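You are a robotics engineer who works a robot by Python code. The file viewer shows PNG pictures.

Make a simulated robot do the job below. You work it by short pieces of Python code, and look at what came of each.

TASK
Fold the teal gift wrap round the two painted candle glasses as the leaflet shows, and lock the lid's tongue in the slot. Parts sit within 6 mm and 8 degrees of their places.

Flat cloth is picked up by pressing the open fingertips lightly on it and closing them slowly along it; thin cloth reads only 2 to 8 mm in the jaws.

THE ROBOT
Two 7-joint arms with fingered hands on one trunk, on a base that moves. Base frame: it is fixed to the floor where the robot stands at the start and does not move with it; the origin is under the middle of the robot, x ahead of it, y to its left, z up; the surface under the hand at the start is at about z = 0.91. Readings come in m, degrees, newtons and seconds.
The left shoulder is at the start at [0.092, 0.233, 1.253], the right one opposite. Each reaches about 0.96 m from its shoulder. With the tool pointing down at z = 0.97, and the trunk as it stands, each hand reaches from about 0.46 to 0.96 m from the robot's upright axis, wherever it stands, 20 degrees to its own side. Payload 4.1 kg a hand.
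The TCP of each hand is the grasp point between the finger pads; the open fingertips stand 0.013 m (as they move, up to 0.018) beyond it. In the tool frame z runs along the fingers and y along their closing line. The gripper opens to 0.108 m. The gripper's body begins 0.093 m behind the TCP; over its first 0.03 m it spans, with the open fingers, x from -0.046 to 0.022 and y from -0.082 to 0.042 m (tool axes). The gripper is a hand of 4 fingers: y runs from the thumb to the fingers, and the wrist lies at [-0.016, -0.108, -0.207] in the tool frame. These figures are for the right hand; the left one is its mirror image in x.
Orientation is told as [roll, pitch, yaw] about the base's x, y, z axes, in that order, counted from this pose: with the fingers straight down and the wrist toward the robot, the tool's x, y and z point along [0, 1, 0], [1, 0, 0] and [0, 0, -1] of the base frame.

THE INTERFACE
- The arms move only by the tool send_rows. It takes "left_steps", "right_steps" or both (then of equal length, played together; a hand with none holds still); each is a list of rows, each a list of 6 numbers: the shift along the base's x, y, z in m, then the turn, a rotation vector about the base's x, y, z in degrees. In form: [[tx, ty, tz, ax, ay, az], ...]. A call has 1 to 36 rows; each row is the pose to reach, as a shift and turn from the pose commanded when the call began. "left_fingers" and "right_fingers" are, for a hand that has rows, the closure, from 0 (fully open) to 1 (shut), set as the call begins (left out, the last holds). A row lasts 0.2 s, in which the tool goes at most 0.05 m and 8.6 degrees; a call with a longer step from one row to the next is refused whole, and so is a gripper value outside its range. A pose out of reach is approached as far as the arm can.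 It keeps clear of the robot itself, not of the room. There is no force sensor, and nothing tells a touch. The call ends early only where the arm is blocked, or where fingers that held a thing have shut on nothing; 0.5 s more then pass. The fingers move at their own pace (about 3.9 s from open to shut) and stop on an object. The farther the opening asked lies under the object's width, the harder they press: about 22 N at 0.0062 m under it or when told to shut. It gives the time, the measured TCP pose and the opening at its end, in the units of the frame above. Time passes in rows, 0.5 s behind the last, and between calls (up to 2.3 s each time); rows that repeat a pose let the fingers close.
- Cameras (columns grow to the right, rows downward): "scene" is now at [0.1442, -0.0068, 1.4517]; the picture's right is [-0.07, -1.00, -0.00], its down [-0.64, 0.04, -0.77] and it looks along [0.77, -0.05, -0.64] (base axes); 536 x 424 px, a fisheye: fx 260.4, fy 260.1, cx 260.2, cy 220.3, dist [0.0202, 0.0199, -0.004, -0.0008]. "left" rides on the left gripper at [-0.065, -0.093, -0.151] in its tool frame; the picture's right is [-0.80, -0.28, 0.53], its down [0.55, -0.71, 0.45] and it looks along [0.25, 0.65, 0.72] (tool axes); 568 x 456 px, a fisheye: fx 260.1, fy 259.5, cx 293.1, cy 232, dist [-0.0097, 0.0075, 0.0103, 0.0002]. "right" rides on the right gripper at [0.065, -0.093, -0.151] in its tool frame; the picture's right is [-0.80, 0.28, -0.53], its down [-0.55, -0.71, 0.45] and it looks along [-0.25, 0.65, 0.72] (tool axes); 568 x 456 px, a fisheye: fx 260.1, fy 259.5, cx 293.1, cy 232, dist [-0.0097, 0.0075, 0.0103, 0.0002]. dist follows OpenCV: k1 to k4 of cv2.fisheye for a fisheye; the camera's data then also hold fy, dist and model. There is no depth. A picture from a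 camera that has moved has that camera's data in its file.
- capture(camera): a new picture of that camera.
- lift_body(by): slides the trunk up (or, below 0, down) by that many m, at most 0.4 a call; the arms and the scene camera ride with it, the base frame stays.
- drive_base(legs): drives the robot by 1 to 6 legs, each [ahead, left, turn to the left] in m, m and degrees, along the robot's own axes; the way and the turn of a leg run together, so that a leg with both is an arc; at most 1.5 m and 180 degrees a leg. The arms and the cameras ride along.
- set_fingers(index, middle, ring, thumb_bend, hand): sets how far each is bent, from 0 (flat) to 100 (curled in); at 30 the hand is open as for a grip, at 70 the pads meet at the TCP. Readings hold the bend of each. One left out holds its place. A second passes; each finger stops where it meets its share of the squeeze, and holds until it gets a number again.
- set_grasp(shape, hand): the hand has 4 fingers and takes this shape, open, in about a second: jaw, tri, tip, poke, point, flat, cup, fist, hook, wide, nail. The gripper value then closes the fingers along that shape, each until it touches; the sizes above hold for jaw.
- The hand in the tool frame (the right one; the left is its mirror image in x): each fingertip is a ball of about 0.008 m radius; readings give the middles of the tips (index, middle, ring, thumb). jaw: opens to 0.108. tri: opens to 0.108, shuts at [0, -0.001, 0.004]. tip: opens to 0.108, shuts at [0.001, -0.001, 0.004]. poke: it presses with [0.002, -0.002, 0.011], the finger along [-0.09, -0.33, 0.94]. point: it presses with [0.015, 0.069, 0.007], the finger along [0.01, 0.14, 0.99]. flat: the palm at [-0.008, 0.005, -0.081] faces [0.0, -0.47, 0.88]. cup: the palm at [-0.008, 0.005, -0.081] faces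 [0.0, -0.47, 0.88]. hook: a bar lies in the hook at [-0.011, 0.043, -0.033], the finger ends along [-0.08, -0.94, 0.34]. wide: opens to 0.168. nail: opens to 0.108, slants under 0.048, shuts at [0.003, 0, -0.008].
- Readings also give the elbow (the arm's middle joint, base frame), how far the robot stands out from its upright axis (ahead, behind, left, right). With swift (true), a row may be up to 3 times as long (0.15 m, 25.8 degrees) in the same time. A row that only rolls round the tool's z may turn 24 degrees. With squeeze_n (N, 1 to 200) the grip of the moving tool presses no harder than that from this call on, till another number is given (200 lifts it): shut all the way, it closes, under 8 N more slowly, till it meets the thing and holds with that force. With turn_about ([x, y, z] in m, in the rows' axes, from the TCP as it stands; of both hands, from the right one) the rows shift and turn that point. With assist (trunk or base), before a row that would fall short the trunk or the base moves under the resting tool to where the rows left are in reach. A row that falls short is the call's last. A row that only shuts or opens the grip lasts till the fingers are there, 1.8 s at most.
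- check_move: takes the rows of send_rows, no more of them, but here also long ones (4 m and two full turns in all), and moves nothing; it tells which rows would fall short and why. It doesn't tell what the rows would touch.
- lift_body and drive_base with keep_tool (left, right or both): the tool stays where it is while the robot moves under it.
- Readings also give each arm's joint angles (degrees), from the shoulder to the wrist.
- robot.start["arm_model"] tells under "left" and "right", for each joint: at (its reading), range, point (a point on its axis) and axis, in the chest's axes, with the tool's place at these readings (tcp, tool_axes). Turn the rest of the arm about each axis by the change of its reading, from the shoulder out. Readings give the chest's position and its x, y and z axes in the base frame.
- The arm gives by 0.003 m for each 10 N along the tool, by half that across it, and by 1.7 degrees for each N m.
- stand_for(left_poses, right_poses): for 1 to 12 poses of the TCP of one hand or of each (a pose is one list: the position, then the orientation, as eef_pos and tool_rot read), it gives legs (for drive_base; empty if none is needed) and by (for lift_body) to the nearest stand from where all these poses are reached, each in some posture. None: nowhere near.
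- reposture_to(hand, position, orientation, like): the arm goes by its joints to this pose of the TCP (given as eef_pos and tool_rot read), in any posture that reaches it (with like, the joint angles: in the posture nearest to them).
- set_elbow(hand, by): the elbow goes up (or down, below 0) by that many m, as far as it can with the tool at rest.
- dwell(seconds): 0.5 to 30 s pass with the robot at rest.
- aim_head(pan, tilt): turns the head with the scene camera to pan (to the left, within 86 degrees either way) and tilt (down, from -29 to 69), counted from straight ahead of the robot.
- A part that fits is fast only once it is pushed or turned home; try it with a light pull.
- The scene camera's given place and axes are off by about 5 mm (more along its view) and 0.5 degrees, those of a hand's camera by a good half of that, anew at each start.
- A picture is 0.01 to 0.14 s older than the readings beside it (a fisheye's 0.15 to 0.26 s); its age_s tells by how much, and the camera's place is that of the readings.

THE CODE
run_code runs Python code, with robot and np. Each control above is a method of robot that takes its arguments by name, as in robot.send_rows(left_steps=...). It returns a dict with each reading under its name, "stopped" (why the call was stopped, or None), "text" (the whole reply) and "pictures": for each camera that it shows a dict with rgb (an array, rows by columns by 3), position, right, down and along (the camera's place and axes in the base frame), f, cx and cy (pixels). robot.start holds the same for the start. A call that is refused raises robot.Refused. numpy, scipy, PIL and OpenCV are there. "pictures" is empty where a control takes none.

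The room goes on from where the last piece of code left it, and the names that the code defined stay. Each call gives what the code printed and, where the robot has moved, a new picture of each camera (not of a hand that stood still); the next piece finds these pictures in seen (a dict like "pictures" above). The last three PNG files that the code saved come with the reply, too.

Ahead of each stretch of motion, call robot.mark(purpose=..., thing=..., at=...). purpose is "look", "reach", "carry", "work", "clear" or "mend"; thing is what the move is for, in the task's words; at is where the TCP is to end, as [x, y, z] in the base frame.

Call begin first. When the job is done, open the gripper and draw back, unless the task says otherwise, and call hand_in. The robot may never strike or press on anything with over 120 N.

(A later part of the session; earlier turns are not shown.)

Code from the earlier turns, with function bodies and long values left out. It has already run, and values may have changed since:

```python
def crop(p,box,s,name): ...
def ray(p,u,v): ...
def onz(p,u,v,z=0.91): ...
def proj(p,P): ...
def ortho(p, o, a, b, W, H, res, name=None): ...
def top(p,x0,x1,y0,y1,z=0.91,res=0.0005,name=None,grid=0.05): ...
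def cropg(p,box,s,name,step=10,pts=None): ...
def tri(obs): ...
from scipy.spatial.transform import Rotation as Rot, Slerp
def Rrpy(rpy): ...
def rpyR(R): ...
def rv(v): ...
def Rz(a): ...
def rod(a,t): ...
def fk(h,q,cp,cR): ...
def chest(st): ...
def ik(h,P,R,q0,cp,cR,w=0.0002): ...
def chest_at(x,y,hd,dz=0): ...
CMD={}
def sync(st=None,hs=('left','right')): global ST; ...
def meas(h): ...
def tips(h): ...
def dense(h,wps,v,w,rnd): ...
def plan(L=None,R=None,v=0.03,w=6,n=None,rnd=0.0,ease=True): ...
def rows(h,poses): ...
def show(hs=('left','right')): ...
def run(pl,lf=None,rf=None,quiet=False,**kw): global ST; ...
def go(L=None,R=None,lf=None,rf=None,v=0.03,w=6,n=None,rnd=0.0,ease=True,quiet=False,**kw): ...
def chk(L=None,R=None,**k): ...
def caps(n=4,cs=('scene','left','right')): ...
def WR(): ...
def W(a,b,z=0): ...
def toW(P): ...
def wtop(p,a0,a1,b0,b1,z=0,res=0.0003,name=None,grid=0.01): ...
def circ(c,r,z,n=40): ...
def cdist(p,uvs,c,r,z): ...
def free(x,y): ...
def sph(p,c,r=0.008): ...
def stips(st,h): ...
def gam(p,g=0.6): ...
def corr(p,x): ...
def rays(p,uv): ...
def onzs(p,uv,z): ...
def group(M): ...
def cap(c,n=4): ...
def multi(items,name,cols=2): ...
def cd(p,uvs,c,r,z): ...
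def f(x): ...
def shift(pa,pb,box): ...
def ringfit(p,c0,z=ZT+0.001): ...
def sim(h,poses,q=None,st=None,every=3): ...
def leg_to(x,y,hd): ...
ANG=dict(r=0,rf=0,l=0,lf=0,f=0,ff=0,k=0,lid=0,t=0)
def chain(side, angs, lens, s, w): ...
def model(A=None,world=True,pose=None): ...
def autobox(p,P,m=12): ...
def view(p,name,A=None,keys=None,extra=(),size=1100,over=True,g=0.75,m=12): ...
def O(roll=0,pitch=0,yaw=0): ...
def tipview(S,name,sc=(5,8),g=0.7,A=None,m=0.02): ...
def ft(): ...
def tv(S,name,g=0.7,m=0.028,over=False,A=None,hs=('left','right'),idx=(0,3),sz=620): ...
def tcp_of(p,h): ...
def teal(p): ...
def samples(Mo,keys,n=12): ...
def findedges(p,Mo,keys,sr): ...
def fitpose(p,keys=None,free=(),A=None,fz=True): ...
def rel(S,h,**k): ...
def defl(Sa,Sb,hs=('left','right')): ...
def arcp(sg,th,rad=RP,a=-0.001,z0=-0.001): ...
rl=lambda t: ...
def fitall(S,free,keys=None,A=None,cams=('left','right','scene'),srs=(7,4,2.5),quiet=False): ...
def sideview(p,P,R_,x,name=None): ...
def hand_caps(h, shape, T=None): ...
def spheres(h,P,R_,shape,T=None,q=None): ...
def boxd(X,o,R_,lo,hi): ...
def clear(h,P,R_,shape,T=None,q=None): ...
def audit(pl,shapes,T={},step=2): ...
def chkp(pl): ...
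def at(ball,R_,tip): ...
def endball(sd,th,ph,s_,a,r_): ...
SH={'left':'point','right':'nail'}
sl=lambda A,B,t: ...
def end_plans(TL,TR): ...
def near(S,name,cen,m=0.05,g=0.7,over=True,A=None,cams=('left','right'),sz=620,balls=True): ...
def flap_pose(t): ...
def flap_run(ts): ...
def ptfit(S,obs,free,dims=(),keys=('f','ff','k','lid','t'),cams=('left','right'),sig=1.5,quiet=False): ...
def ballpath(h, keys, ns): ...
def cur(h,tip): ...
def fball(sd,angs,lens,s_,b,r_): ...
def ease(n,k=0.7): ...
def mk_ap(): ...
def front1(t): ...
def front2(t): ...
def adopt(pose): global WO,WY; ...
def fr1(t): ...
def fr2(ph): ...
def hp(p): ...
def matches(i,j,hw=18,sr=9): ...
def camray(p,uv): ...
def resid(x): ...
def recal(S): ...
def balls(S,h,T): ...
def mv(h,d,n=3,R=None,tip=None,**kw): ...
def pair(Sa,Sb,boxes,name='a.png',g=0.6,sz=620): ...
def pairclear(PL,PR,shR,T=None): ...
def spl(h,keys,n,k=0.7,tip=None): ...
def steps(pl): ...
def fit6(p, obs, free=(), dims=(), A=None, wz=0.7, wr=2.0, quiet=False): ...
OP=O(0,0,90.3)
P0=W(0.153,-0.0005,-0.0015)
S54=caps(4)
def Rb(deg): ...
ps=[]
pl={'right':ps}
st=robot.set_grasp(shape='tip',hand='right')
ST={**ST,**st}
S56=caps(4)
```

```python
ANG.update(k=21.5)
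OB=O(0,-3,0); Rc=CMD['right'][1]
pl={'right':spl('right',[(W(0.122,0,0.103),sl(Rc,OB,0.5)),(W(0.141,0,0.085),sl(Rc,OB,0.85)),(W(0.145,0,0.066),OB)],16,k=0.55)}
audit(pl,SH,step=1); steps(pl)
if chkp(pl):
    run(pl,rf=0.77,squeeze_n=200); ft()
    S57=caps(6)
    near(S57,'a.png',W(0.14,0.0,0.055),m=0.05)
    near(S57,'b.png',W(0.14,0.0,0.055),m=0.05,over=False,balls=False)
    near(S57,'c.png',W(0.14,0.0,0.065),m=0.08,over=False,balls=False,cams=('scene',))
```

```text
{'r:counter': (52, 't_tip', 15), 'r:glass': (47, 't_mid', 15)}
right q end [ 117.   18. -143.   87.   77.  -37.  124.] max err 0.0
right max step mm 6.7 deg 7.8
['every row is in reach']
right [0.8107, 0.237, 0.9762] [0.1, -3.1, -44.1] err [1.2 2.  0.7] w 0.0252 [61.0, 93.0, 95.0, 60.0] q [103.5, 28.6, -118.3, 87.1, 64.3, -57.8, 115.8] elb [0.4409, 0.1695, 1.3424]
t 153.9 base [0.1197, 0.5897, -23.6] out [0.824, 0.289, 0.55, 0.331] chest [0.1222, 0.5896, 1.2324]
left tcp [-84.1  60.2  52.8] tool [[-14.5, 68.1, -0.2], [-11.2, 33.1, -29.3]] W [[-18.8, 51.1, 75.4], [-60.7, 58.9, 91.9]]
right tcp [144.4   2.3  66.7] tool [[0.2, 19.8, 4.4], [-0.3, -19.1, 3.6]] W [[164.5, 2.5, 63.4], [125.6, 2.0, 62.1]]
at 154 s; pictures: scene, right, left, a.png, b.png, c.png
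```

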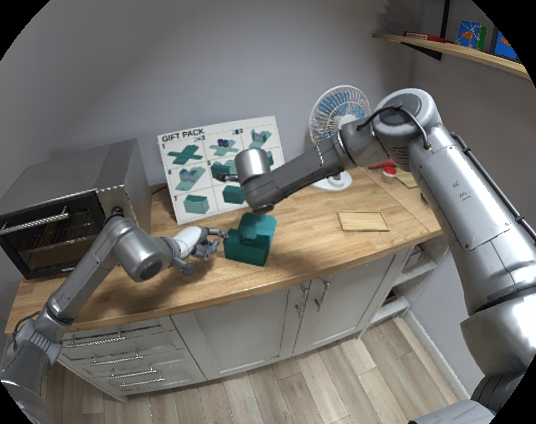

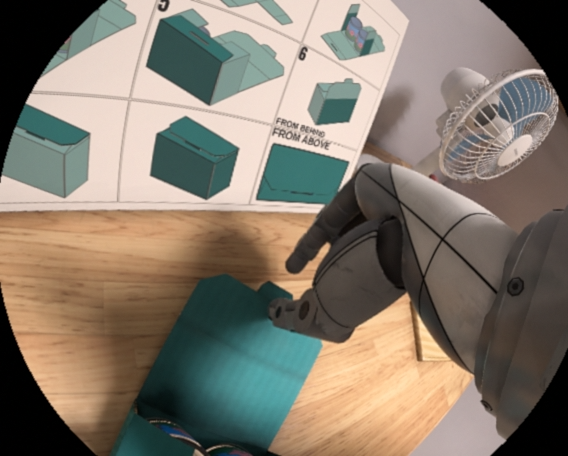

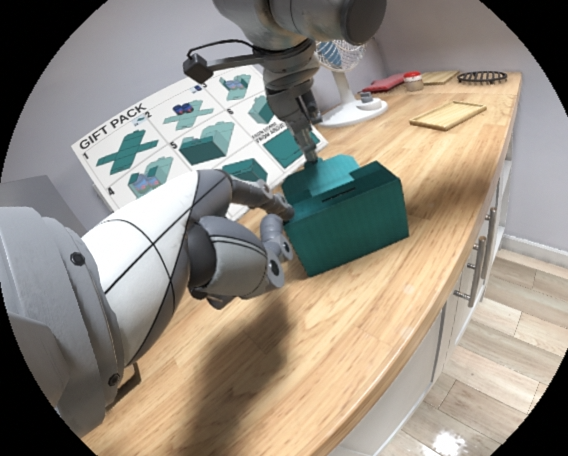

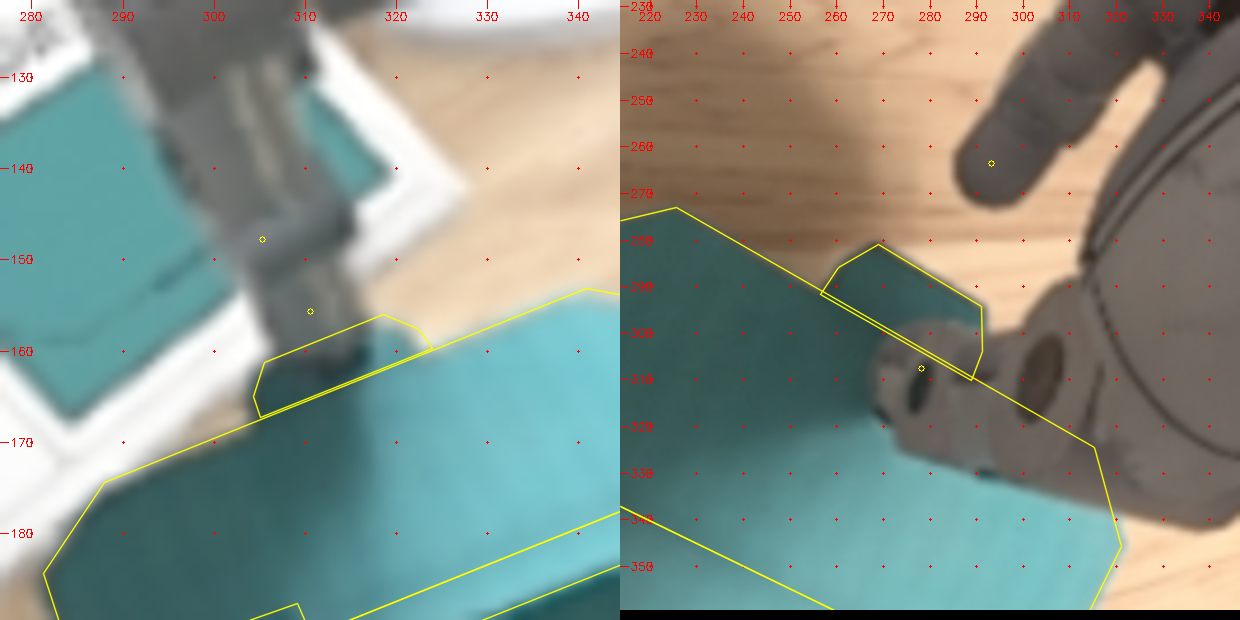

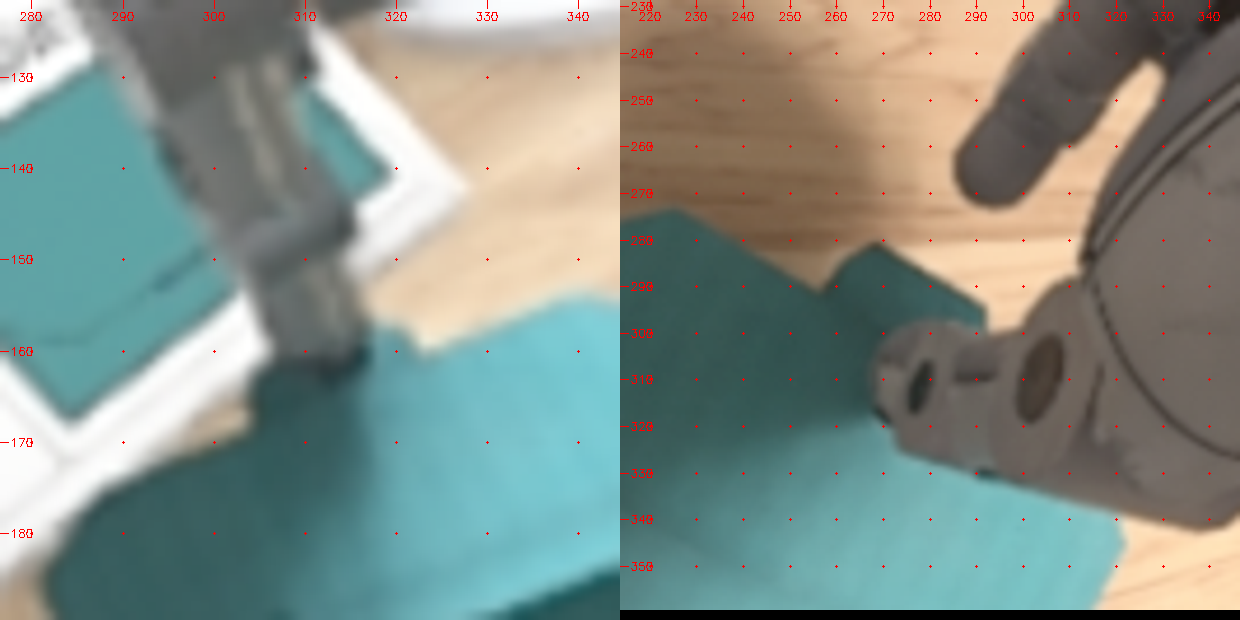

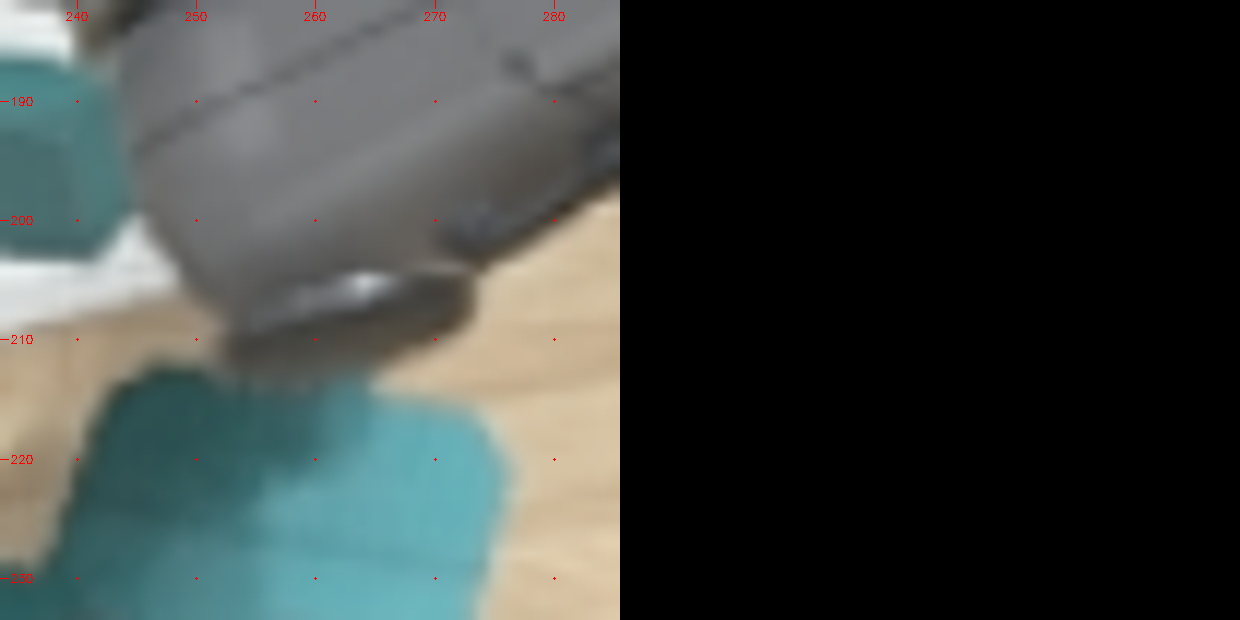

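```python
p=S57['right']; P_,R_=tcp_of(p,'right')
def onx(p,u,v,x,h='right'):
    P_,R_=tcp_of(p,h); o=(np.array(p['position'])-P_)@R_; d=ray(p,u,v)@R_; return ((o+d*(x/1000-o[0])/d[0])*1000).round(1)
cropg(gam(p,0.5),(255,190,365,350),7,'a.png')
for uv,x in(((293.3,264),0.2),((304,251),1),((318,231),2),((277.7,312),8),((303.3,310),9)): print(uv,onx(p,*uv,x))
print(toW(P_)*1000)
obs=[('t',0,(256.5,291.3),(0,0,0)),('t',2,(268.3,280.3),(0,0,0)),('t',3,(292,294.5),(0,0,0)),('lid',2,(225.3,273),(0,0,0)),('lid',4,(322.5,345),(0,0,0))]
x,X=fit6(p,obs,free=())
print(((X-P_)@R_*1000).round(1))
```

```text
(293.3, 264) [ 0.2 19.3  4.1]
(304, 251) [ 1.  25.2 -8.9]
(318, 231) [  2.   36.2 -23.4]
(277.7, 312) [  8.  -32.1 -17.7]
(303.3, 310) [  9.  -38.9 -48.9]
[145.2234   1.674   65.7188]
pose [-0.1 -1.7  0.7 -0.1 -0.2  0.7] {} {} res [0.2, 0.3, 0.7, 0.3, -0.7, -0.9, 0.1, 0.1, -0.6, 0.0]
[[ 13.6  -8.7  20.2]
 [  9.2   2.7  16.4]
 [-11.8   3.   16.4]
 [ 40.5  -9.   20.1]
 [-57.6 -21.2  24.7]]
at 154 s; pictures: a.png
```

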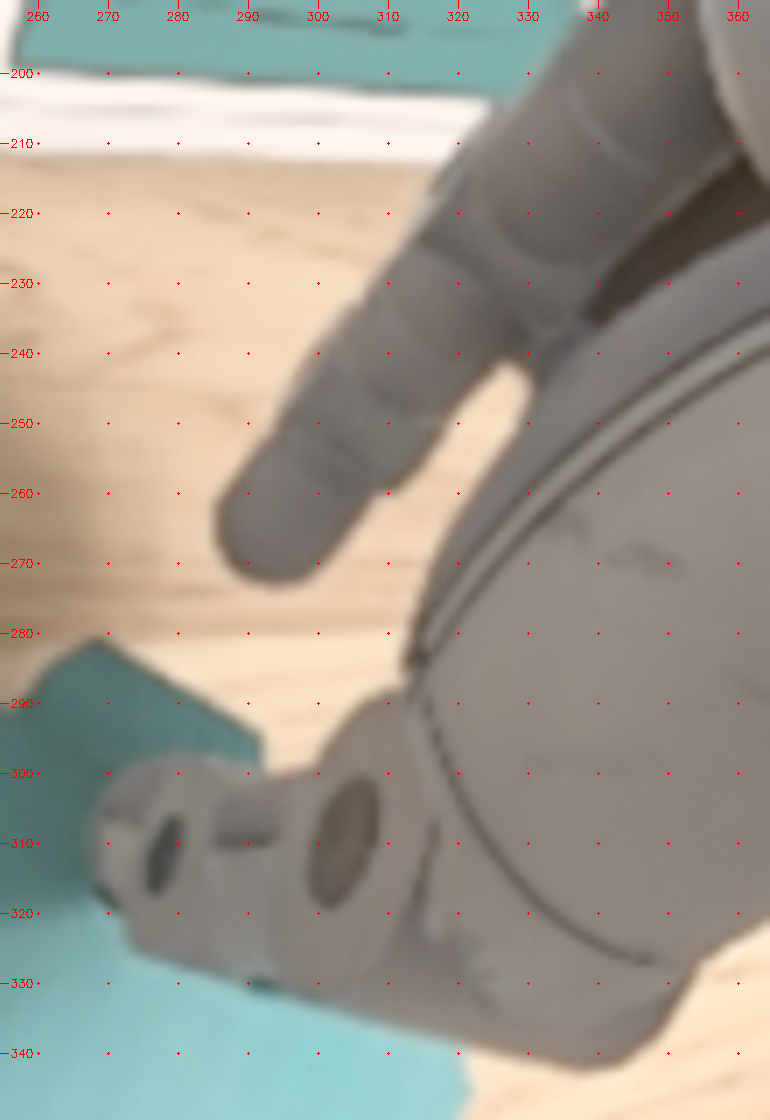

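```python
import math
from scipy.optimize import root
def segseg(p0,p1,q0,q1):
    best=None
    def pr(x,a,b):
        d=b-a; L=abs(d)**2
        return 0 if L==0 else min(1,max(0,((x-a)*d.conjugate()).real/L))
    for s,t in((0,pr(p0,q0,q1)),(1,pr(p1,q0,q1)),(pr(q0,p0,p1),0),(pr(q1,p0,p1),1)):
        a=p0+(p1-p0)*s; b=q0+(q1-q0)*t; d=abs(a-b)
        if best is None or d<best[0]: best=(d,a,b)
    return best
E_=lambda d:complex(math.cos(math.radians(d)),math.sin(math.radians(d)))
def sim2(path,q0,r0,mu=1.0,kt_=0.024,kn=1.5,a0=29.0,top=True,kstop=91,damp=0.25):
    # path: list of dict name->(centre complex mm, axis angle deg (from ball up the finger), dorsal sign, radius); units mm,N
    Ls=[70.5,47.3,12.0]; K=np.array([90,90,kt_*1000])*math.pi/180; q=np.array(q0,float); r=np.array(r0,float); FT={}; out=[]
    def kin(q):
        P=[complex(a0,0.8)]; th=np.cumsum(q)
        for L,t in zip(Ls,th): P.append(P[-1]+L*E_(t))
        return P,th
    def rest(q): return np.clip(r,0.66*(q-20),np.maximum(0.66*(q-20),q+20))
    prev=path[0]
    for H in path:
        Pp,thp=kin(q); qp=q.copy()
        def res(q,rec=None):
            P,th=kin(q); M=-K*(q-rest(q))-damp*K*(q-qp); Ftot=0
            def app(j,x,F):
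                for i in range(j+1): M[i]+=((x-P[i]).conjugate()*F).imag
            if q[0]>kstop: M[0]-=(q[0]-kstop)*200
            for n,(c,ax,sg,rad) in H.items():
                cp,axp=prev[n][:2]; nl=c+10*E_(ax+180+sg*40)
                for nm,s0,s1,rr,m in((n,c,c+24*E_(ax),rad+0.8,mu),(n+'n',nl,nl,1.8,0.1))[:2 if sg else 1]:
                    for j in(1,2):
                        d,a,b=segseg(s0,s1,P[j],P[j+1])
                        if d<rr:
                            nv=(b-a)/max(d,1e-9); Fn=kn*(rr-d)*(1 if nm==n else 8); x=b-nv*0.8
                            dp=x-(Pp[j]+(x-P[j])*E_(thp[j]-th[j])); df=x-(cp+(x-c)*E_(axp-ax)); tv=nv*1j
                            Ft=max(-m*Fn,min(m*Fn,FT.get((nm,j),0)+kn*((df-dp)*tv.conjugate()).real)); F=Fn*nv+Ft*tv; app(j,x,F); Ftot+=F
                            if rec is not None: rec[(nm,j)]=(Ft,Fn,abs(b-P[j]),math.degrees(math.atan2(nv.imag,-nv.real)))
            for j in(0,1,2):
                if P[j+1].imag<0.8: app(j,P[j+1],1j*10*(0.8-P[j+1].imag))
            if rec is not None: rec['F']=Ftot
            return M/K
        o=root(res,q,method='hybr',options={'factor':0.1,'eps':1e-8})
        if np.abs(o.fun).max()>0.05 or np.abs(o.x-q).max()>8:
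            x=q.copy()
            for it in range(400):
                g=res(x); x+=g/ max(np.abs(g).max(),1)*np.array([0.01,0.03,0.15])*(1 if it<300 else 0.3)
            q=x
        else: q=o.x
        rec={}; res(q,rec); F=rec.pop('F'); FT={k:v[0] for k,v in rec.items()}; r=rest(q); prev=H; out.append((q.copy(),r.copy(),F,rec,kin(q)[0]))
    return out
def hand2(a,z,tilt,D):   # index ball at (a,z)
    c=complex(a,z); return {'i':(c,90-27+tilt,1,7),'t':(c-D*E_(tilt)+0.8j,90+31+tilt,-1,8)}
def lin(keys,ds=0.3,f=hand2):
    keys=np.array(keys,float); o=[]; idx=[]
    for A,B in zip(keys,keys[1:]):
        n=max(2,int(np.abs(B-A).max()/ds))
        o+=[f(*(A+(B-A)*t)) for t in np.linspace(0,1,n+1)[1:]]; idx.append(len(o)-1)
    return o,idx
def rep(out,idx):
    for i in idx:
        q,r,F,rec,P=out[i]; print(q.round(0),'rest',r.round(0),'F',np.round(F,1),{k[0]+str(k[1]):(round(v[1],1),round(v[0]/v[1],1),round(v[2]),round(v[3])) for k,v in rec.items()})
keys=[(162,46,3,39),(156,46,3,39),(150,53,3,39),(149,45,3,39),(150,35,3,39),(151.5,25,3,39),(152.5,17,3,39),(152.5,13.2,3,39),(147,12.9,3,33),(143,12.7,3,28)]
import time; t0=time.time(); path,idx=lin(keys); out=sim2(path,[21.5,0,0],[21.5,0,0]); rep(out,idx); print(time.time()-t0)
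```

```text
[24. -7.  3.] rest [22.  0.  0.] F (-4.3-1.7j) {'i2': (2.2, 0.6, 12, 14), 't1': (np.float64(1.9), np.float64(-1.0), 27, -107), 'tn1': (np.float64(1.5), np.float64(0.1), 23, 73)}
[ 34. -24.  26.] rest [22. -4.  4.] F (-4.1-1.9j) {'i2': (2.6, 0.7, 12, 15), 't1': (np.float64(1.4), np.float64(-1.0), 25, -100), 'tn1': (np.float64(0.7), np.float64(-0.1), 22, 80)}
[ 30. -31.  66.] rest [ 22. -11.  31.] F (-2.8-0.9j) {'i2': (1.8, 0.7, 12, 8), 't1': (np.float64(0.8), np.float64(-1.0), 20, -89), 'tn1': (np.float64(0.9), np.float64(0.1), 19, 91)}
[ 20. -19.  83.] rest [ 22. -11.  41.] F (-2.9-0.9j) {'i2': (1.9, 0.4, 10, 6), 't1': (np.float64(0.9), np.float64(-1.0), 16, -91), 'tn1': (np.float64(0.6), np.float64(0.1), 15, 89)}
[ 12. -12.  91.] rest [ 22. -11.  47.] F (-3-0.8j) {'i2': (2.0, 0.1, 9, -1), 't1': (np.float64(0.9), np.float64(-1.0), 15, -90), 'tn1': (np.float64(0.4), np.float64(0.1), 14, 90)}
[ 6. -6. 93.] rest [ 22. -11.  48.] F (-2.9-0.8j) {'i2': (2.0, -0.0, 9, -3), 't1': (np.float64(0.9), np.float64(-1.0), 14, -90), 'tn1': (np.float64(0.2), np.float64(-0.1), 13, 90)}
[ 3. -3. 95.] rest [ 22. -11.  49.] F (-3-0.7j) {'i2': (2.0, -0.1, 9, -4), 't1': (np.float64(1.0), np.float64(-1.0), 14, -89), 'tn1': (np.float64(0.1), np.float64(0.1), 13, 91)}
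[  3.  -4. 127.] rest [ 22. -11.  71.] F (-3.8-0.8j) {'i2': (2.9, -0.7, 8, -36), 't1': (np.float64(0.9), np.float64(-0.2), 14, -89), 'tn1': (np.float64(0.1), np.float64(-0.1), 14, 91)}
[  2.  -1. 152.] rest [ 22. -11.  87.] F (-3.9-0.8j) {'i2': (3.6, -1.0, 7, -64), 'in1': (1.6, 0.1, 46, 88), 't1': (np.float64(1.0), np.float64(1.0), 16, -92), 'tn1': (np.float64(0.2), np.float64(-0.1), 14, 88)}
0.23404550552368164
at 154 s; pictures: none, as the robot has not moved
```

```python
def test(keys,offs=((0,0),(2,0),(-2,0),(0,1.5),(0,-1.5)),pars=((1.0,0.024),(0.7,0.024),(1.0,0.05)),q0=(21.5,0,0),r0=None,f=hand2):
    for mu,kt_ in pars:
        s=''
        for da,dz in offs:
            kk=np.array(keys,float); kk[:,0]+=da; kk[:,1]+=dz; path,idx=lin(kk,f=f); out=sim2(path,q0,r0 or q0,mu=mu,kt_=kt_)
            s+=f' | {out[-1][0].round(0)} F{max(-o[2].real for o in out):.1f}'
        print(mu,kt_,s)
def pol(R_,th,tilt,D): return (29+R_*np.cos(np.radians(th)),0.8+R_*np.sin(np.radians(th)),tilt,D)
for name,keys in {
 'A':[(163,60,0,39),(161,47,-5,39),(157,46,-5,39),pol(134.5,21,-5,39),pol(134,21,-1,39),pol(133.5,15,0,39),pol(133,10,0,39),pol(132.5,4.8,1,39)],
 'B':[(163,60,0,39),(161,47,-5,39),(157,46,-5,39),pol(134,24,-5,39),pol(133,26,-2,39),pol(132.5,18,0,39),pol(132,10,0,39),pol(131.5,4.8,1,39)],
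 'C':[(163,60,0,39),(161,45,-8,39),(156,44,-8,39),pol(133.5,20,-6,39),pol(133,18,-3,39),pol(132.5,14,-2,39),pol(132,9,-1,39),pol(131.5,4.8,1,39)],
 'D':[(163,60,0,39),(161,45,-8,39),(156,44,-8,39),pol(132.5,24,-8,39),pol(131,28,-6,39),pol(130.5,20,-4,39),pol(130.5,12,-2,39),pol(130.5,4.8,0,39)]}.items():
    print(name); path,idx=lin(keys); rep(sim2(path,[21.5,0,0],[21.5,0,0]),idx); test(keys)
```

```text
A
[22.  0.  0.] rest [22.  0.  0.] F 0 {}
[22. -0. -0.] rest [22.  0.  0.] F (-0.3-0.1j) {'i2': (0.3, 0.8, 12, 18)}
[23.  1.  0.] rest [22.  0.  0.] F (-0.1-0j) {'i2': (0.1, 1.0, 12, 30)}
[23.  1.  1.] rest [22.  0.  0.] F (-0.2-0.1j) {'i2': (0.1, 1.0, 12, 28)}
[14.  6. 14.] rest [22.  0.  0.] F (-0.8-0.5j) {'i2': (0.9, 0.5, 12, 27), 'tn1': (np.float64(0.5), np.float64(-0.0), 22, -109)}
[ 6. 10. 27.] rest [22.  0.  4.] F (-0.2-0.6j) {'i2': (0.7, -0.3, 12, 27), 'tn1': (np.float64(1.2), np.float64(0.1), 21, -105)}
[-0.  0. 53.] rest [20.  0. 22.] F (-1-3.6j) {'i2': (0.8, -0.8, 12, -13), 'tn1': (np.float64(4.0), np.float64(-0.0), 21, -90)}
1.0 0.024  | [-0.  0. 53.] F1.5 | [-0.  0. 11.] F2.6 | [-0.  0. 65.] F6.3 | [ 0.  2. 49.] F4.4 | [-1.  1. 52.] F1.2
0.7 0.024  | [-0.  0. 52.] F1.1 | [-0.  0. 11.] F1.6 | [-0.  0. 65.] F1.2 | [-0.  3. 51.] F3.1 | [-1.  1. 51.] F1.3
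1.0 0.05  | [-0.  0. 50.] F2.2 | [-0.  0.  8.] F2.9 | [-0.  1. 61.] F2.4 | [-0.  3. 43.] F4.8 | [-1.  1. 48.] F2.3
B
[22.  0.  0.] rest [22.  0.  0.] F 0 {}
[22. -0. -0.] rest [22.  0.  0.] F (-0.3-0.1j) {'i2': (0.3, 0.8, 12, 18)}
[26.  2.  1.] rest [22.  0.  0.] F (-0.2-0.1j) {'i2': (0.2, 1.0, 12, 31)}
[27.  3.  2.] rest [22.  0.  0.] F (-0.3-0.1j) {'i2': (0.2, 1.0, 12, 29)}
[18.  5.  9.] rest [22.  0.  0.] F (-0.4-0.3j) {'i2': (0.5, 0.4, 12, 27), 'tn1': (np.float64(0.4), np.float64(-0.0), 21, -113)}
[ 5. 11. 27.] rest [22.  0.  4.] F (0.3-0.6j) {'i2': (0.6, -1.0, 12, 27), 'tn1': (np.float64(1.5), np.float64(0.1), 21, -107)}
[-0.  0. 59.] rest [20.  0. 26.] F (-1.1-4.1j) {'i2': (0.9, -0.7, 12, -6), 'tn1': (np.float64(4.6), np.float64(-0.0), 20, -90)}
1.0 0.024  | [-0.  0. 59.] F1.4 | [-0.  0. 45.] F1.9 | [-0.  1. 70.] F4.4 | [-0.  4. 56.] F2.4 | [-1.  1. 58.] F1.2
0.7 0.024  | [-0.  0. 59.] F1.2 | [-0.  0. 43.] F1.8 | [-0.  0. 70.] F1.3 | [-0.  3. 56.] F1.9 | [-1.  1. 57.] F1.3
1.0 0.05  | [-0.  1. 56.] F2.3 | [-0.  0. 15.] F4.0 | [-0.  2. 64.] F2.4 | [-0.  5. 51.] F2.4 | [-1.  1. 55.] F2.2
C
[22.  0.  0.] rest [22.  0.  0.] F 0 {}
[22.  0.  0.] rest [22.  0.  0.] F (-0-0j) {'i2': (0.0, 1.0, 12, 35)}
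[23.  1.  0.] rest [22.  0.  0.] F (-0.1-0j) {'i2': (0.1, 1.0, 12, 33)}
[20.  1.  2.] rest [22.  0.  0.] F (-0.4-0.2j) {'i2': (0.3, 0.9, 12, 30), 'tn1': (np.float64(0.1), np.float64(-0.1), 22, -112)}
[13.  5. 14.] rest [22.  0.  0.] F (-1.3-0.6j) {'i2': (1.1, 0.8, 12, 29), 'tn1': (np.float64(0.4), np.float64(-0.1), 21, -109)}
[ 5. 10. 29.] rest [22.  0.  6.] F (-0.3-0.6j) {'i2': (0.8, -0.1, 12, 28), 'tn1': (np.float64(1.2), np.float64(0.1), 20, -104)}
[-0.  0. 59.] rest [20.  0. 26.] F (-1.1-4.1j) {'i2': (0.9, -0.8, 12, -6), 'tn1': (np.float64(4.7), np.float64(-0.0), 20, -90)}
1.0 0.024  | [-0.  0. 59.] F1.4 | [-0.  0. 45.] F1.1 | [-0.  1. 70.] F1.6 | [-0.  4. 56.] F1.5 | [-1.  1. 58.] F1.2
0.7 0.024  | [-0.  0. 59.] F1.2 | [-0.  0. 43.] F1.1 | [-0.  0. 70.] F1.3 | [-0.  3. 56.] F1.1 | [-1.  1. 57.] F1.3
1.0 0.05  | [-0.  1. 56.] F2.3 | [-0.  0. 17.] F2.1 | [-0.  2. 64.] F2.2 | [-0.  5. 51.] F1.7 | [-1.  1. 55.] F2.2
D
[22.  0.  0.] rest [22.  0.  0.] F 0 {}
[22.  0.  0.] rest [22.  0.  0.] F (-0-0j) {'i2': (0.0, 1.0, 12, 35)}
[26.  2.  2.] rest [22.  0.  0.] F (-0.2-0j) {'i2': (0.1, 1.0, 12, 35)}
[29.  4.  3.] rest [22.  0.  0.] F (-0.3-0.1j) {'i2': (0.2, 1.0, 12, 33)}
[24.  1.  1.] rest [22.  0.  0.] F (-0.1-0j) {'i2': (0.1, 1.0, 12, 31)}
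[ 9. 10. 19.] rest [22.  0.  0.] F -0.5j {'i2': (0.6, -0.4, 12, 29), 'tn1': (np.float64(1.1), np.float64(0.1), 19, -110)}
[-0.  2. 63.] rest [20.  0. 28.] F (-0.6-2.3j) {'i2': (0.9, -1.0, 12, 8), 'tn1': (np.float64(3.3), np.float64(0.0), 19, -91)}
1.0 0.024  | [-0.  2. 63.] F1.0 | [-0.  1. 54.] F0.8 | [-0.  3. 69.] F1.1 | [-0.  6. 55.] F1.1 | [-1.  1. 64.] F1.0
0.7 0.024  | [-0.  1. 63.] F0.8 | [-0.  1. 53.] F0.7 | [-0.  2. 70.] F0.8 | [-0.  6. 55.] F0.6 | [-1.  1. 63.] F0.8
1.0 0.05  | [-0.  4. 57.] F1.3 | [-0.  2. 50.] F1.6 | [-1.  6. 58.] F1.3 | [-0.  8. 48.] F1.2 | [-1.  1. 61.] F2.0
at 154 s; pictures: none, as the robot has not moved
```

```python
KA=[(164.7,62.8,3,39),(164,52,-3,39),(161,43,-7,39),pol(131.5,16,-8,39),pol(130.3,13,-5,39),pol(130,9,-2,39),pol(130,4.8,0,39)]
print(np.array(KA).round(1).tolist())
path,idx=lin(KA); rep(sim2(path,[21.5,0,0],[21.5,0,0]),idx); test(KA)
KB=KA+[(156,13.6,3,39),(153,15.0,5,39),(149.5,15.2,5.3,39),(146.5,14.4,4.1,39),(144.5,13.5,2.8,39)]
path,idx=lin(KB); rep(sim2(path,[21.5,0,0],[21.5,0,0]),idx[5:]); test(KB,offs=((0,0),(2,0),(-2,0)))
```

```text
[[164.7, 62.8, 3.0, 39.0], [164.0, 52.0, -3.0, 39.0], [161.0, 43.0, -7.0, 39.0], [155.4, 37.0, -8.0, 39.0], [156.0, 30.1, -5.0, 39.0], [157.4, 21.1, -2.0, 39.0], [158.5, 11.7, 0.0, 39.0]]
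[22.  0.  0.] rest [22.  0.  0.] F 0 {}
[22.  0.  0.] rest [22.  0.  0.] F 0 {}
[20. -0.  0.] rest [22.  0.  0.] F -0j {'tn1': (np.float64(0.0), np.float64(-0.1), 20, -110)}
[13.  5. 13.] rest [22.  0.  0.] F (-1.6-0.7j) {'i2': (1.2, 1.0, 12, 32), 'tn1': (np.float64(0.3), np.float64(-0.1), 19, -108)}
[ 5. 11. 31.] rest [22.  0.  7.] F (-0.4-0.6j) {'i2': (0.9, 0.1, 12, 29), 'tn1': (np.float64(1.1), np.float64(0.1), 18, -106)}
[-0.  2. 65.] rest [20.  0. 30.] F (-0.8-2.5j) {'i2': (1.0, -1.0, 12, 10), 'tn1': (np.float64(3.7), np.float64(-0.0), 19, -92)}
1.0 0.024  | [-0.  2. 65.] F1.7 | [-0.  1. 56.] F1.8 | [-0.  3. 71.] F1.5 | [-0.  6. 56.] F1.7 | [-1.  1. 66.] F1.7
0.7 0.024  | [-0.  1. 65.] F1.0 | [-0.  1. 56.] F1.0 | [-0.  2. 72.] F1.1 | [-0.  6. 56.] F1.0 | [-1.  1. 66.] F1.0
1.0 0.05  | [-0.  4. 58.] F2.3 | [-0.  2. 52.] F1.9 | [-1.  7. 58.] F2.1 | [-0.  8. 49.] F2.3 | [-1.  1. 63.] F2.3
[-0.  2. 65.] rest [20.  0. 30.] F (-0.8-2.5j) {'i2': (1.0, -1.0, 12, 10), 'tn1': (np.float64(3.7), np.float64(-0.0), 19, -92)}
[-0.  2. 78.] rest [20.  0. 38.] F (-1.5-3.1j) {'i2': (1.1, -1.0, 12, 0), 'tn1': (np.float64(4.2), np.float64(-0.1), 17, -91)}
[-0.  3. 90.] rest [20.  0. 46.] F (-1.8-4j) {'i2': (1.4, -0.9, 12, -4), 'tn1': (np.float64(5.1), np.float64(-0.1), 14, -92)}
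[ -0.   3. 106.] rest [20.  0. 57.] F (-2.4-4.2j) {'i2': (1.9, -0.7, 11, -19), 'tn1': (np.float64(4.8), np.float64(-0.1), 11, -93)}
[ -0.   4. 122.] rest [20.  0. 67.] F (-3.1-3.5j) {'i2': (2.4, -0.7, 9, -35), 'tn1': (np.float64(3.5), np.float64(-0.1), 7, -93)}
[ -0.   2. 132.] rest [20.  0. 74.] F (-3.8-1.9j) {'i2': (2.2, -1.0, 10, -43), 'in2': (0.8, -0.1, 1, -43), 'tn1': (np.float64(1.5), np.float64(-0.1), 5, -91)}
1.0 0.024  | [ -0.   2. 132.] F4.2 | [ -0.   1. 122.] F2.6 | [ -0.   7. 150.] F5.5
0.7 0.024  | [ -0.   1. 131.] F3.0 | [ -0.   1. 122.] F2.4 | [ -0.  -0. 140.] F4.0
1.0 0.05  | [ -0.   5. 124.] F36.0 | [ -0.   2. 115.] F4.6 | [ -0.   7. 137.] F8.2
at 154 s; pictures: none, as the robot has not moved
```

```python
ti=np.array([0.0002,0.0195,0.0042]); bb=-0.0012
def P2(a,z,tilt,b=None,yaw=0.5): return at(W(a/1e3,bb if b is None else b,z/1e3),O(0,-tilt,yaw),ti)
ks=[(164.6,60,1.5),(164,53,-2.5),(162,45,-6),(158.5,39.5,-7.8),(155.8,36.5,-7.8),(155.7,33,-6.5),(156,29,-4.7),(156.8,24,-3),(157.4,19,-1.4),(158,14,-0.4),(158.2,11,0),(158.2,9.5,0)]
pl={'right':[P2(*k) for k in ks]}; audit(pl,SH,step=1); steps(pl)
if chkp(pl):
    robot.mark(purpose='work',thing="teal gift wrap: bend the lid's tongue",at=list(map(float,pl['right'][-1][0])))
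    run(pl); ft()
    S58=caps(6); ANG.update(k=0,lid=1,t=62)
    p=S58['right']; multi([(gam(p,0.55),(240,235,340,335),6,list(model().values())),(gam(p,0.55),(240,235,340,335),6)],'a.png')
    near(S58,'b.png',W(-0.015,0.0,0.06),m=0.075,cams=('left',))
```

```text
{'r:counter': (2, 't_tip', 11), 'r:counter2': (18, 'i_mid', 11)}
right q end [  99.   27. -119.   84.   63.  -55.  115.] max err 0.0
right max step mm 7.0 deg 4.0
['every row is in reach']
right [0.8059, 0.2395, 0.9253] [0.2, 0.3, -43.7] err [2.  1.3 2.1] w 0.0236 [61.0, 93.0, 95.0, 61.0] q [99.3, 26.6, -119.1, 84.0, 64.4, -54.7, 115.1] elb [0.4485, 0.1709, 1.3101]
t 156.7 base [0.1197, 0.5897, -23.6] out [0.82, 0.289, 0.549, 0.328] chest [0.1218, 0.5897, 1.2321]
left tcp [-84.3  59.9  52.7] tool [[-14.5, 68.1, -0.2], [-11.2, 33.1, -29.3]] W [[-19.0, 50.7, 75.1], [-60.8, 58.4, 91.7]]
right tcp [139.3   0.8  15.8] tool [[1.0, 19.3, 3.5], [-0.8, -20.6, 3.8]] W [[158.5, 1.9, 12.2], [118.6, -0.2, 12.1]]
at 157 s; pictures: scene, right, left, a.png, b.png
```

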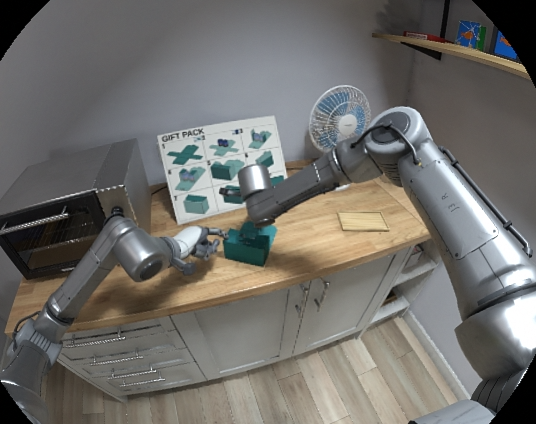

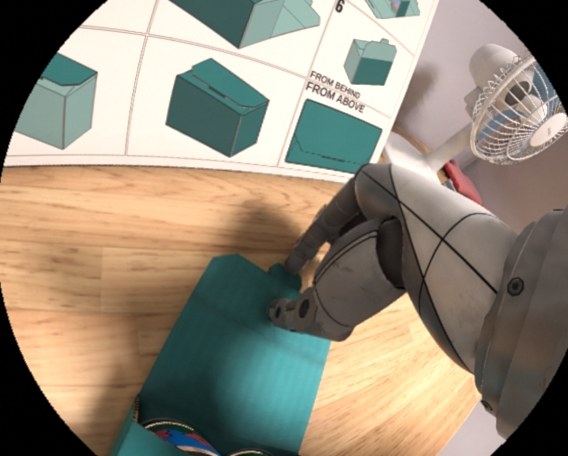

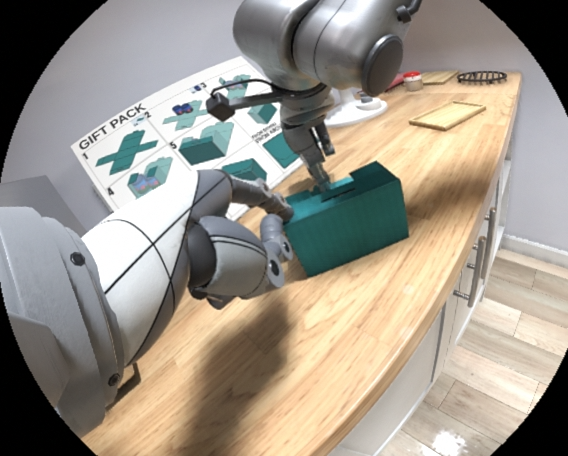

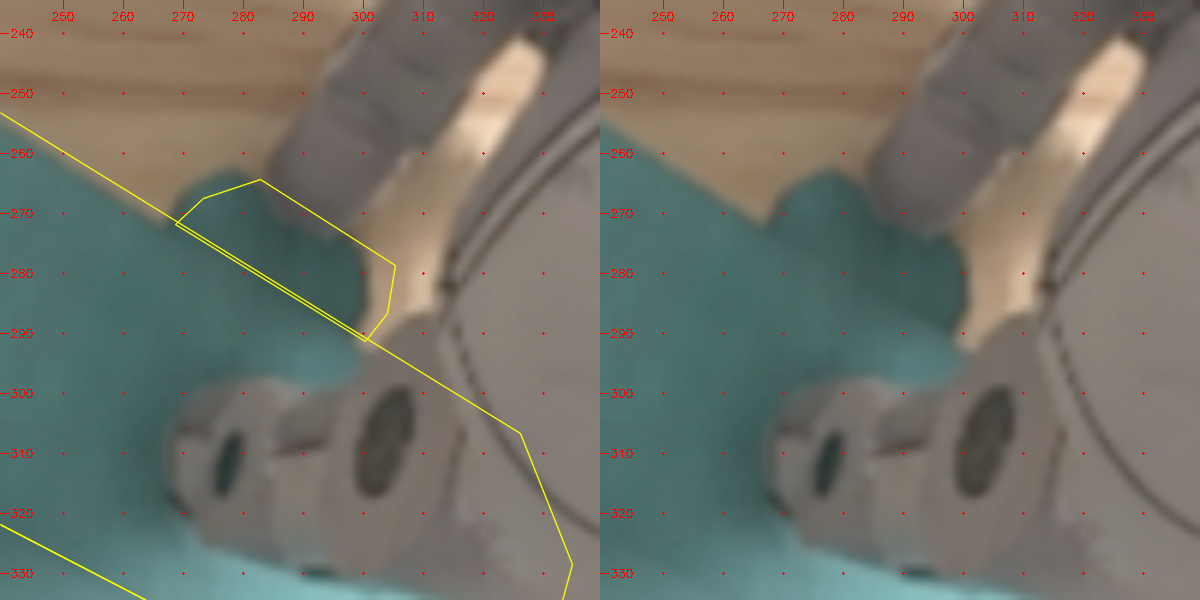

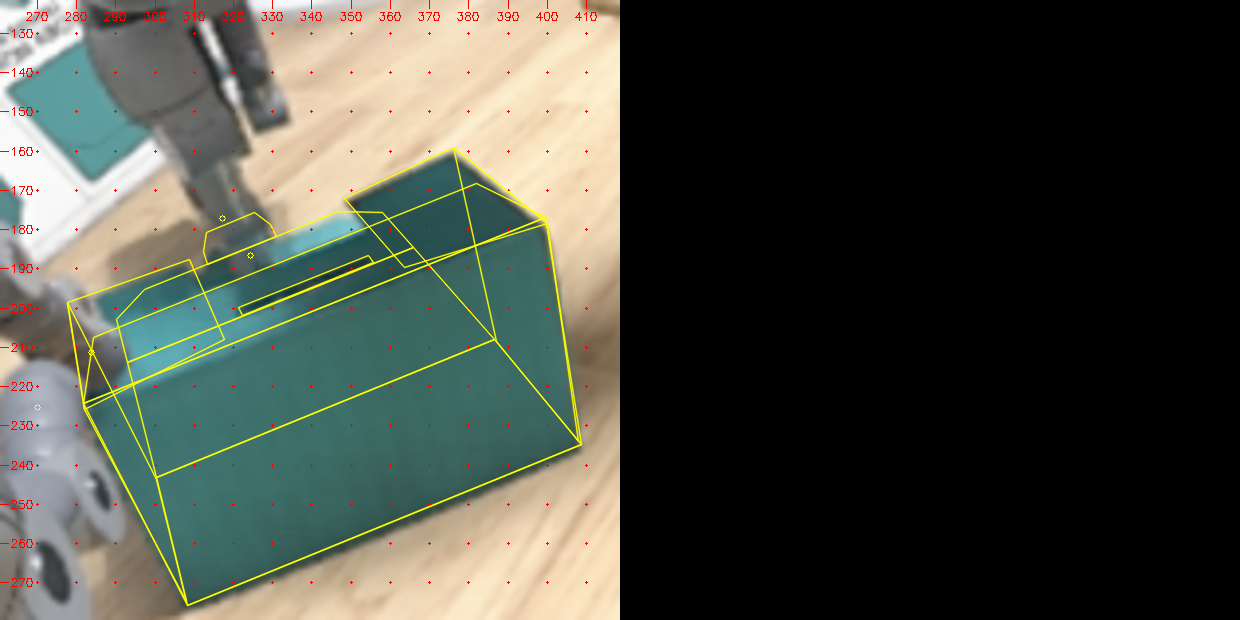

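```python
S58=caps(10,('right','left')); p=S58['right']
cropg(gam(p,0.55),(190,235,350,360),7,'a.png')
obs=[('t',0,(266.3,272),(0,0,0.5)),('t',2,(277.5,262.5),(0,0,0.5)),('t',3,(299.8,275.5),(0,0,0.5)),('t',5,(298.5,292),(0,0,0.5))]
for t_ in(0,15,30,45,60):
    ANG['t']=t_; print(t_,end=' '); x,X=fit6(p,obs,free=())
print(shift(S57['left'],S58['left'],(370,160,420,245)),shift(S57['left'],S58['left'],(290,240,340,285)),shift(S57['left'],S58['left'],(420,200,480,280)))
```

```text
0 pose [-1.4  2.1  0.2 -0.  -0.1 -0.2] {} {} res [0.6, -0.2, -0.2, -0.0, -1.0, 0.8, 0.4, -0.4]
15 pose [-1.8 -0.2 -0.  -0.   0.   0.8] {} {} res [-0.3, 0.6, 0.5, -0.5, 0.1, 0.2, -0.3, -0.3]
30 pose [-1.9 -2.  -0.1 -0.   0.1  1.6] {} {} res [-1.0, 0.9, 0.9, -0.4, 1.0, 0.1, -0.8, -0.4]
45 pose [-1.7 -3.1 -0.1 -0.   0.   2.3] {} {} res [-1.6, 0.5, 1.1, -0.1, 1.6, 0.4, -1.2, -1.2]
60 pose [-0.6 -7.3 -0.  -0.1  0.   4.1] {} {} res [-1.8, -0.3, 1.0, 0.8, 2.0, 0.6, -1.1, -2.9]
(array([-0.16,  0.28]), 0.998) (array([-0.97,  0.42]), 0.994) (array([-0.31, -0.29]), 0.996)
at 157 s; pictures: a.png
```

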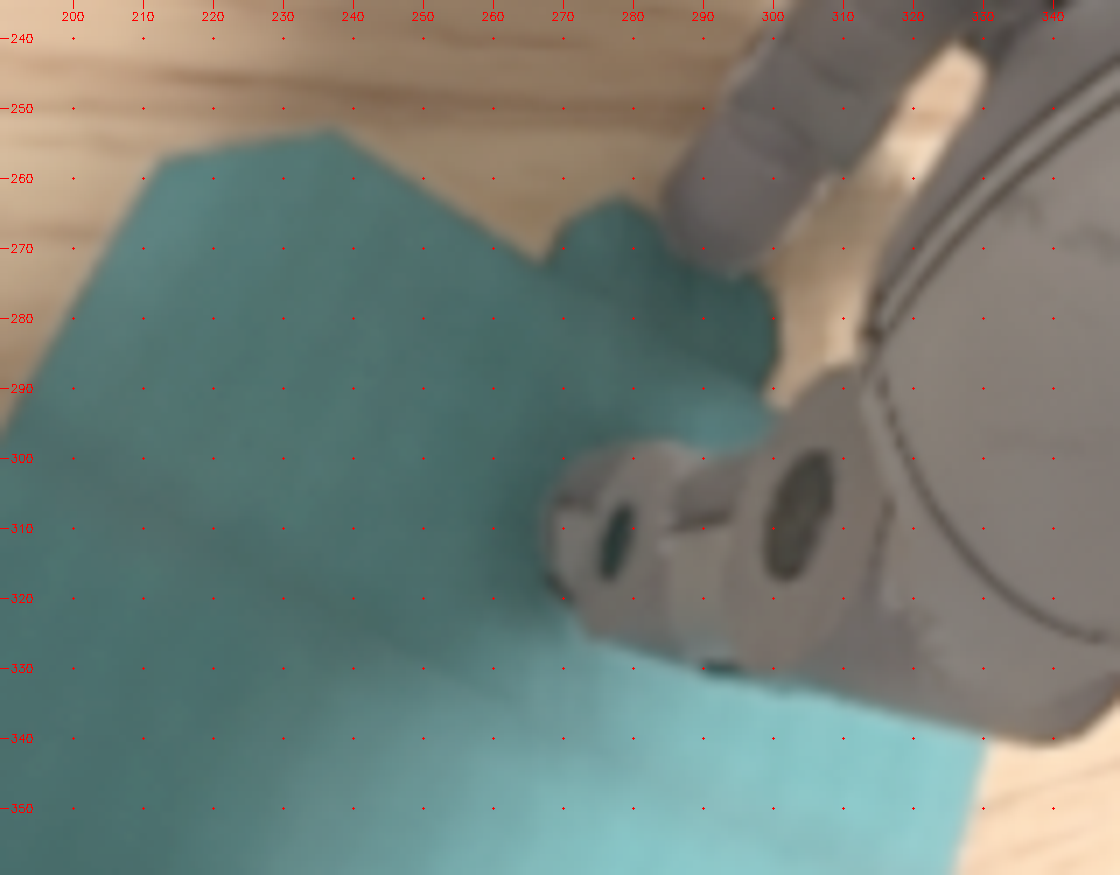

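```python
ANG['t']=12
obs+=[('lid',2,(236.5,252.7),(0,0,0.5)),('lid',1,(212,257),(0,0,0))]
x,X=fit6(p,obs,free=('t',)); P_,R_=tcp_of(p,'right'); print(((X-P_)@R_*1000).round(1), toW(P_)*1000)
ks=[(158.5,12,-1),(161.5,14.5,-4),(165,18,-7.5),(165.5,23,-11),(164.5,27.5,-13.5),(163.5,29.5,-15)]
pl={'right':[P2(*k) for k in ks]}; audit(pl,SH,step=1); steps(pl)
if chkp(pl):
    robot.mark(purpose='mend',thing="teal gift wrap: hook the lid's tongue anew",at=list(map(float,pl['right'][-1][0])))
    run(pl); ft()
    S59=caps(8,('right','left')); ANG.update(k=16,lid=0,t=12)
    p=S59['right']; multi([(gam(p,0.55),(230,225,340,335),5.5,list(model().values())),(gam(p,0.55),(230,225,340,335),5.5)],'a.png')
    p=S59['left']; multi([(gam(p,0.55),(275,125,375,225),6,list(model().values())),(gam(p,0.55),(275,125,375,225),6)],'b.png')
```

```text
pose [-0.9  1.6 -0.4  0.   0.1 -0.2] {'t': 7.0} {} res [0.5, 0.1, 0.5, -0.2, -0.3, 0.5, 0.1, -0.3, 0.0, -0.1, -0.8, 0.0]
[[ 14.4   6.1  12.9]
 [  9.8  17.9  11.2]
 [-11.2  17.7  11.1]
 [-15.6   5.7  12.8]
 [ 41.4   6.4  12.9]
 [ 55.6  -7.4  13.8]] [139.5736   1.6273  14.1793]
{'r:counter': (5, 't_tip', 0), 'r:counter2': (21, 'i_mid', 0)}
right q end [  98.   27. -110.   72.   89.  -57.   88.] max err 0.0
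right max step mm 6.2 deg 3.5
['every row is in reach']
right [0.8108, 0.2339, 0.9474] [0.1, 15.2, -43.6] err [ 1.8  0.6 -0.7] w 0.0247 [61.0, 93.0, 95.0, 61.0] q [98.7, 26.2, -111.3, 71.3, 89.5, -56.4, 88.4] elb [0.4511, 0.1747, 1.3102]
t 159.1 base [0.1197, 0.5897, -23.6] out [0.845, 0.289, 0.549, 0.329] chest [0.1223, 0.5894, 1.232]
left tcp [-84.1  59.9  52.5] tool [[-14.5, 68.1, -0.2], [-11.2, 33.1, -29.3]] W [[-18.8, 50.7, 74.9], [-60.6, 58.4, 91.5]]
right tcp [146.7   0.1  37.9] tool [[0.3, 19.7, 4.7], [-1.5, -20.7, 3.1]] W [[164.4, 0.6, 28.2], [125.9, -1.5, 40.3]]
at 159 s; pictures: scene, right, a.png, b.png
```

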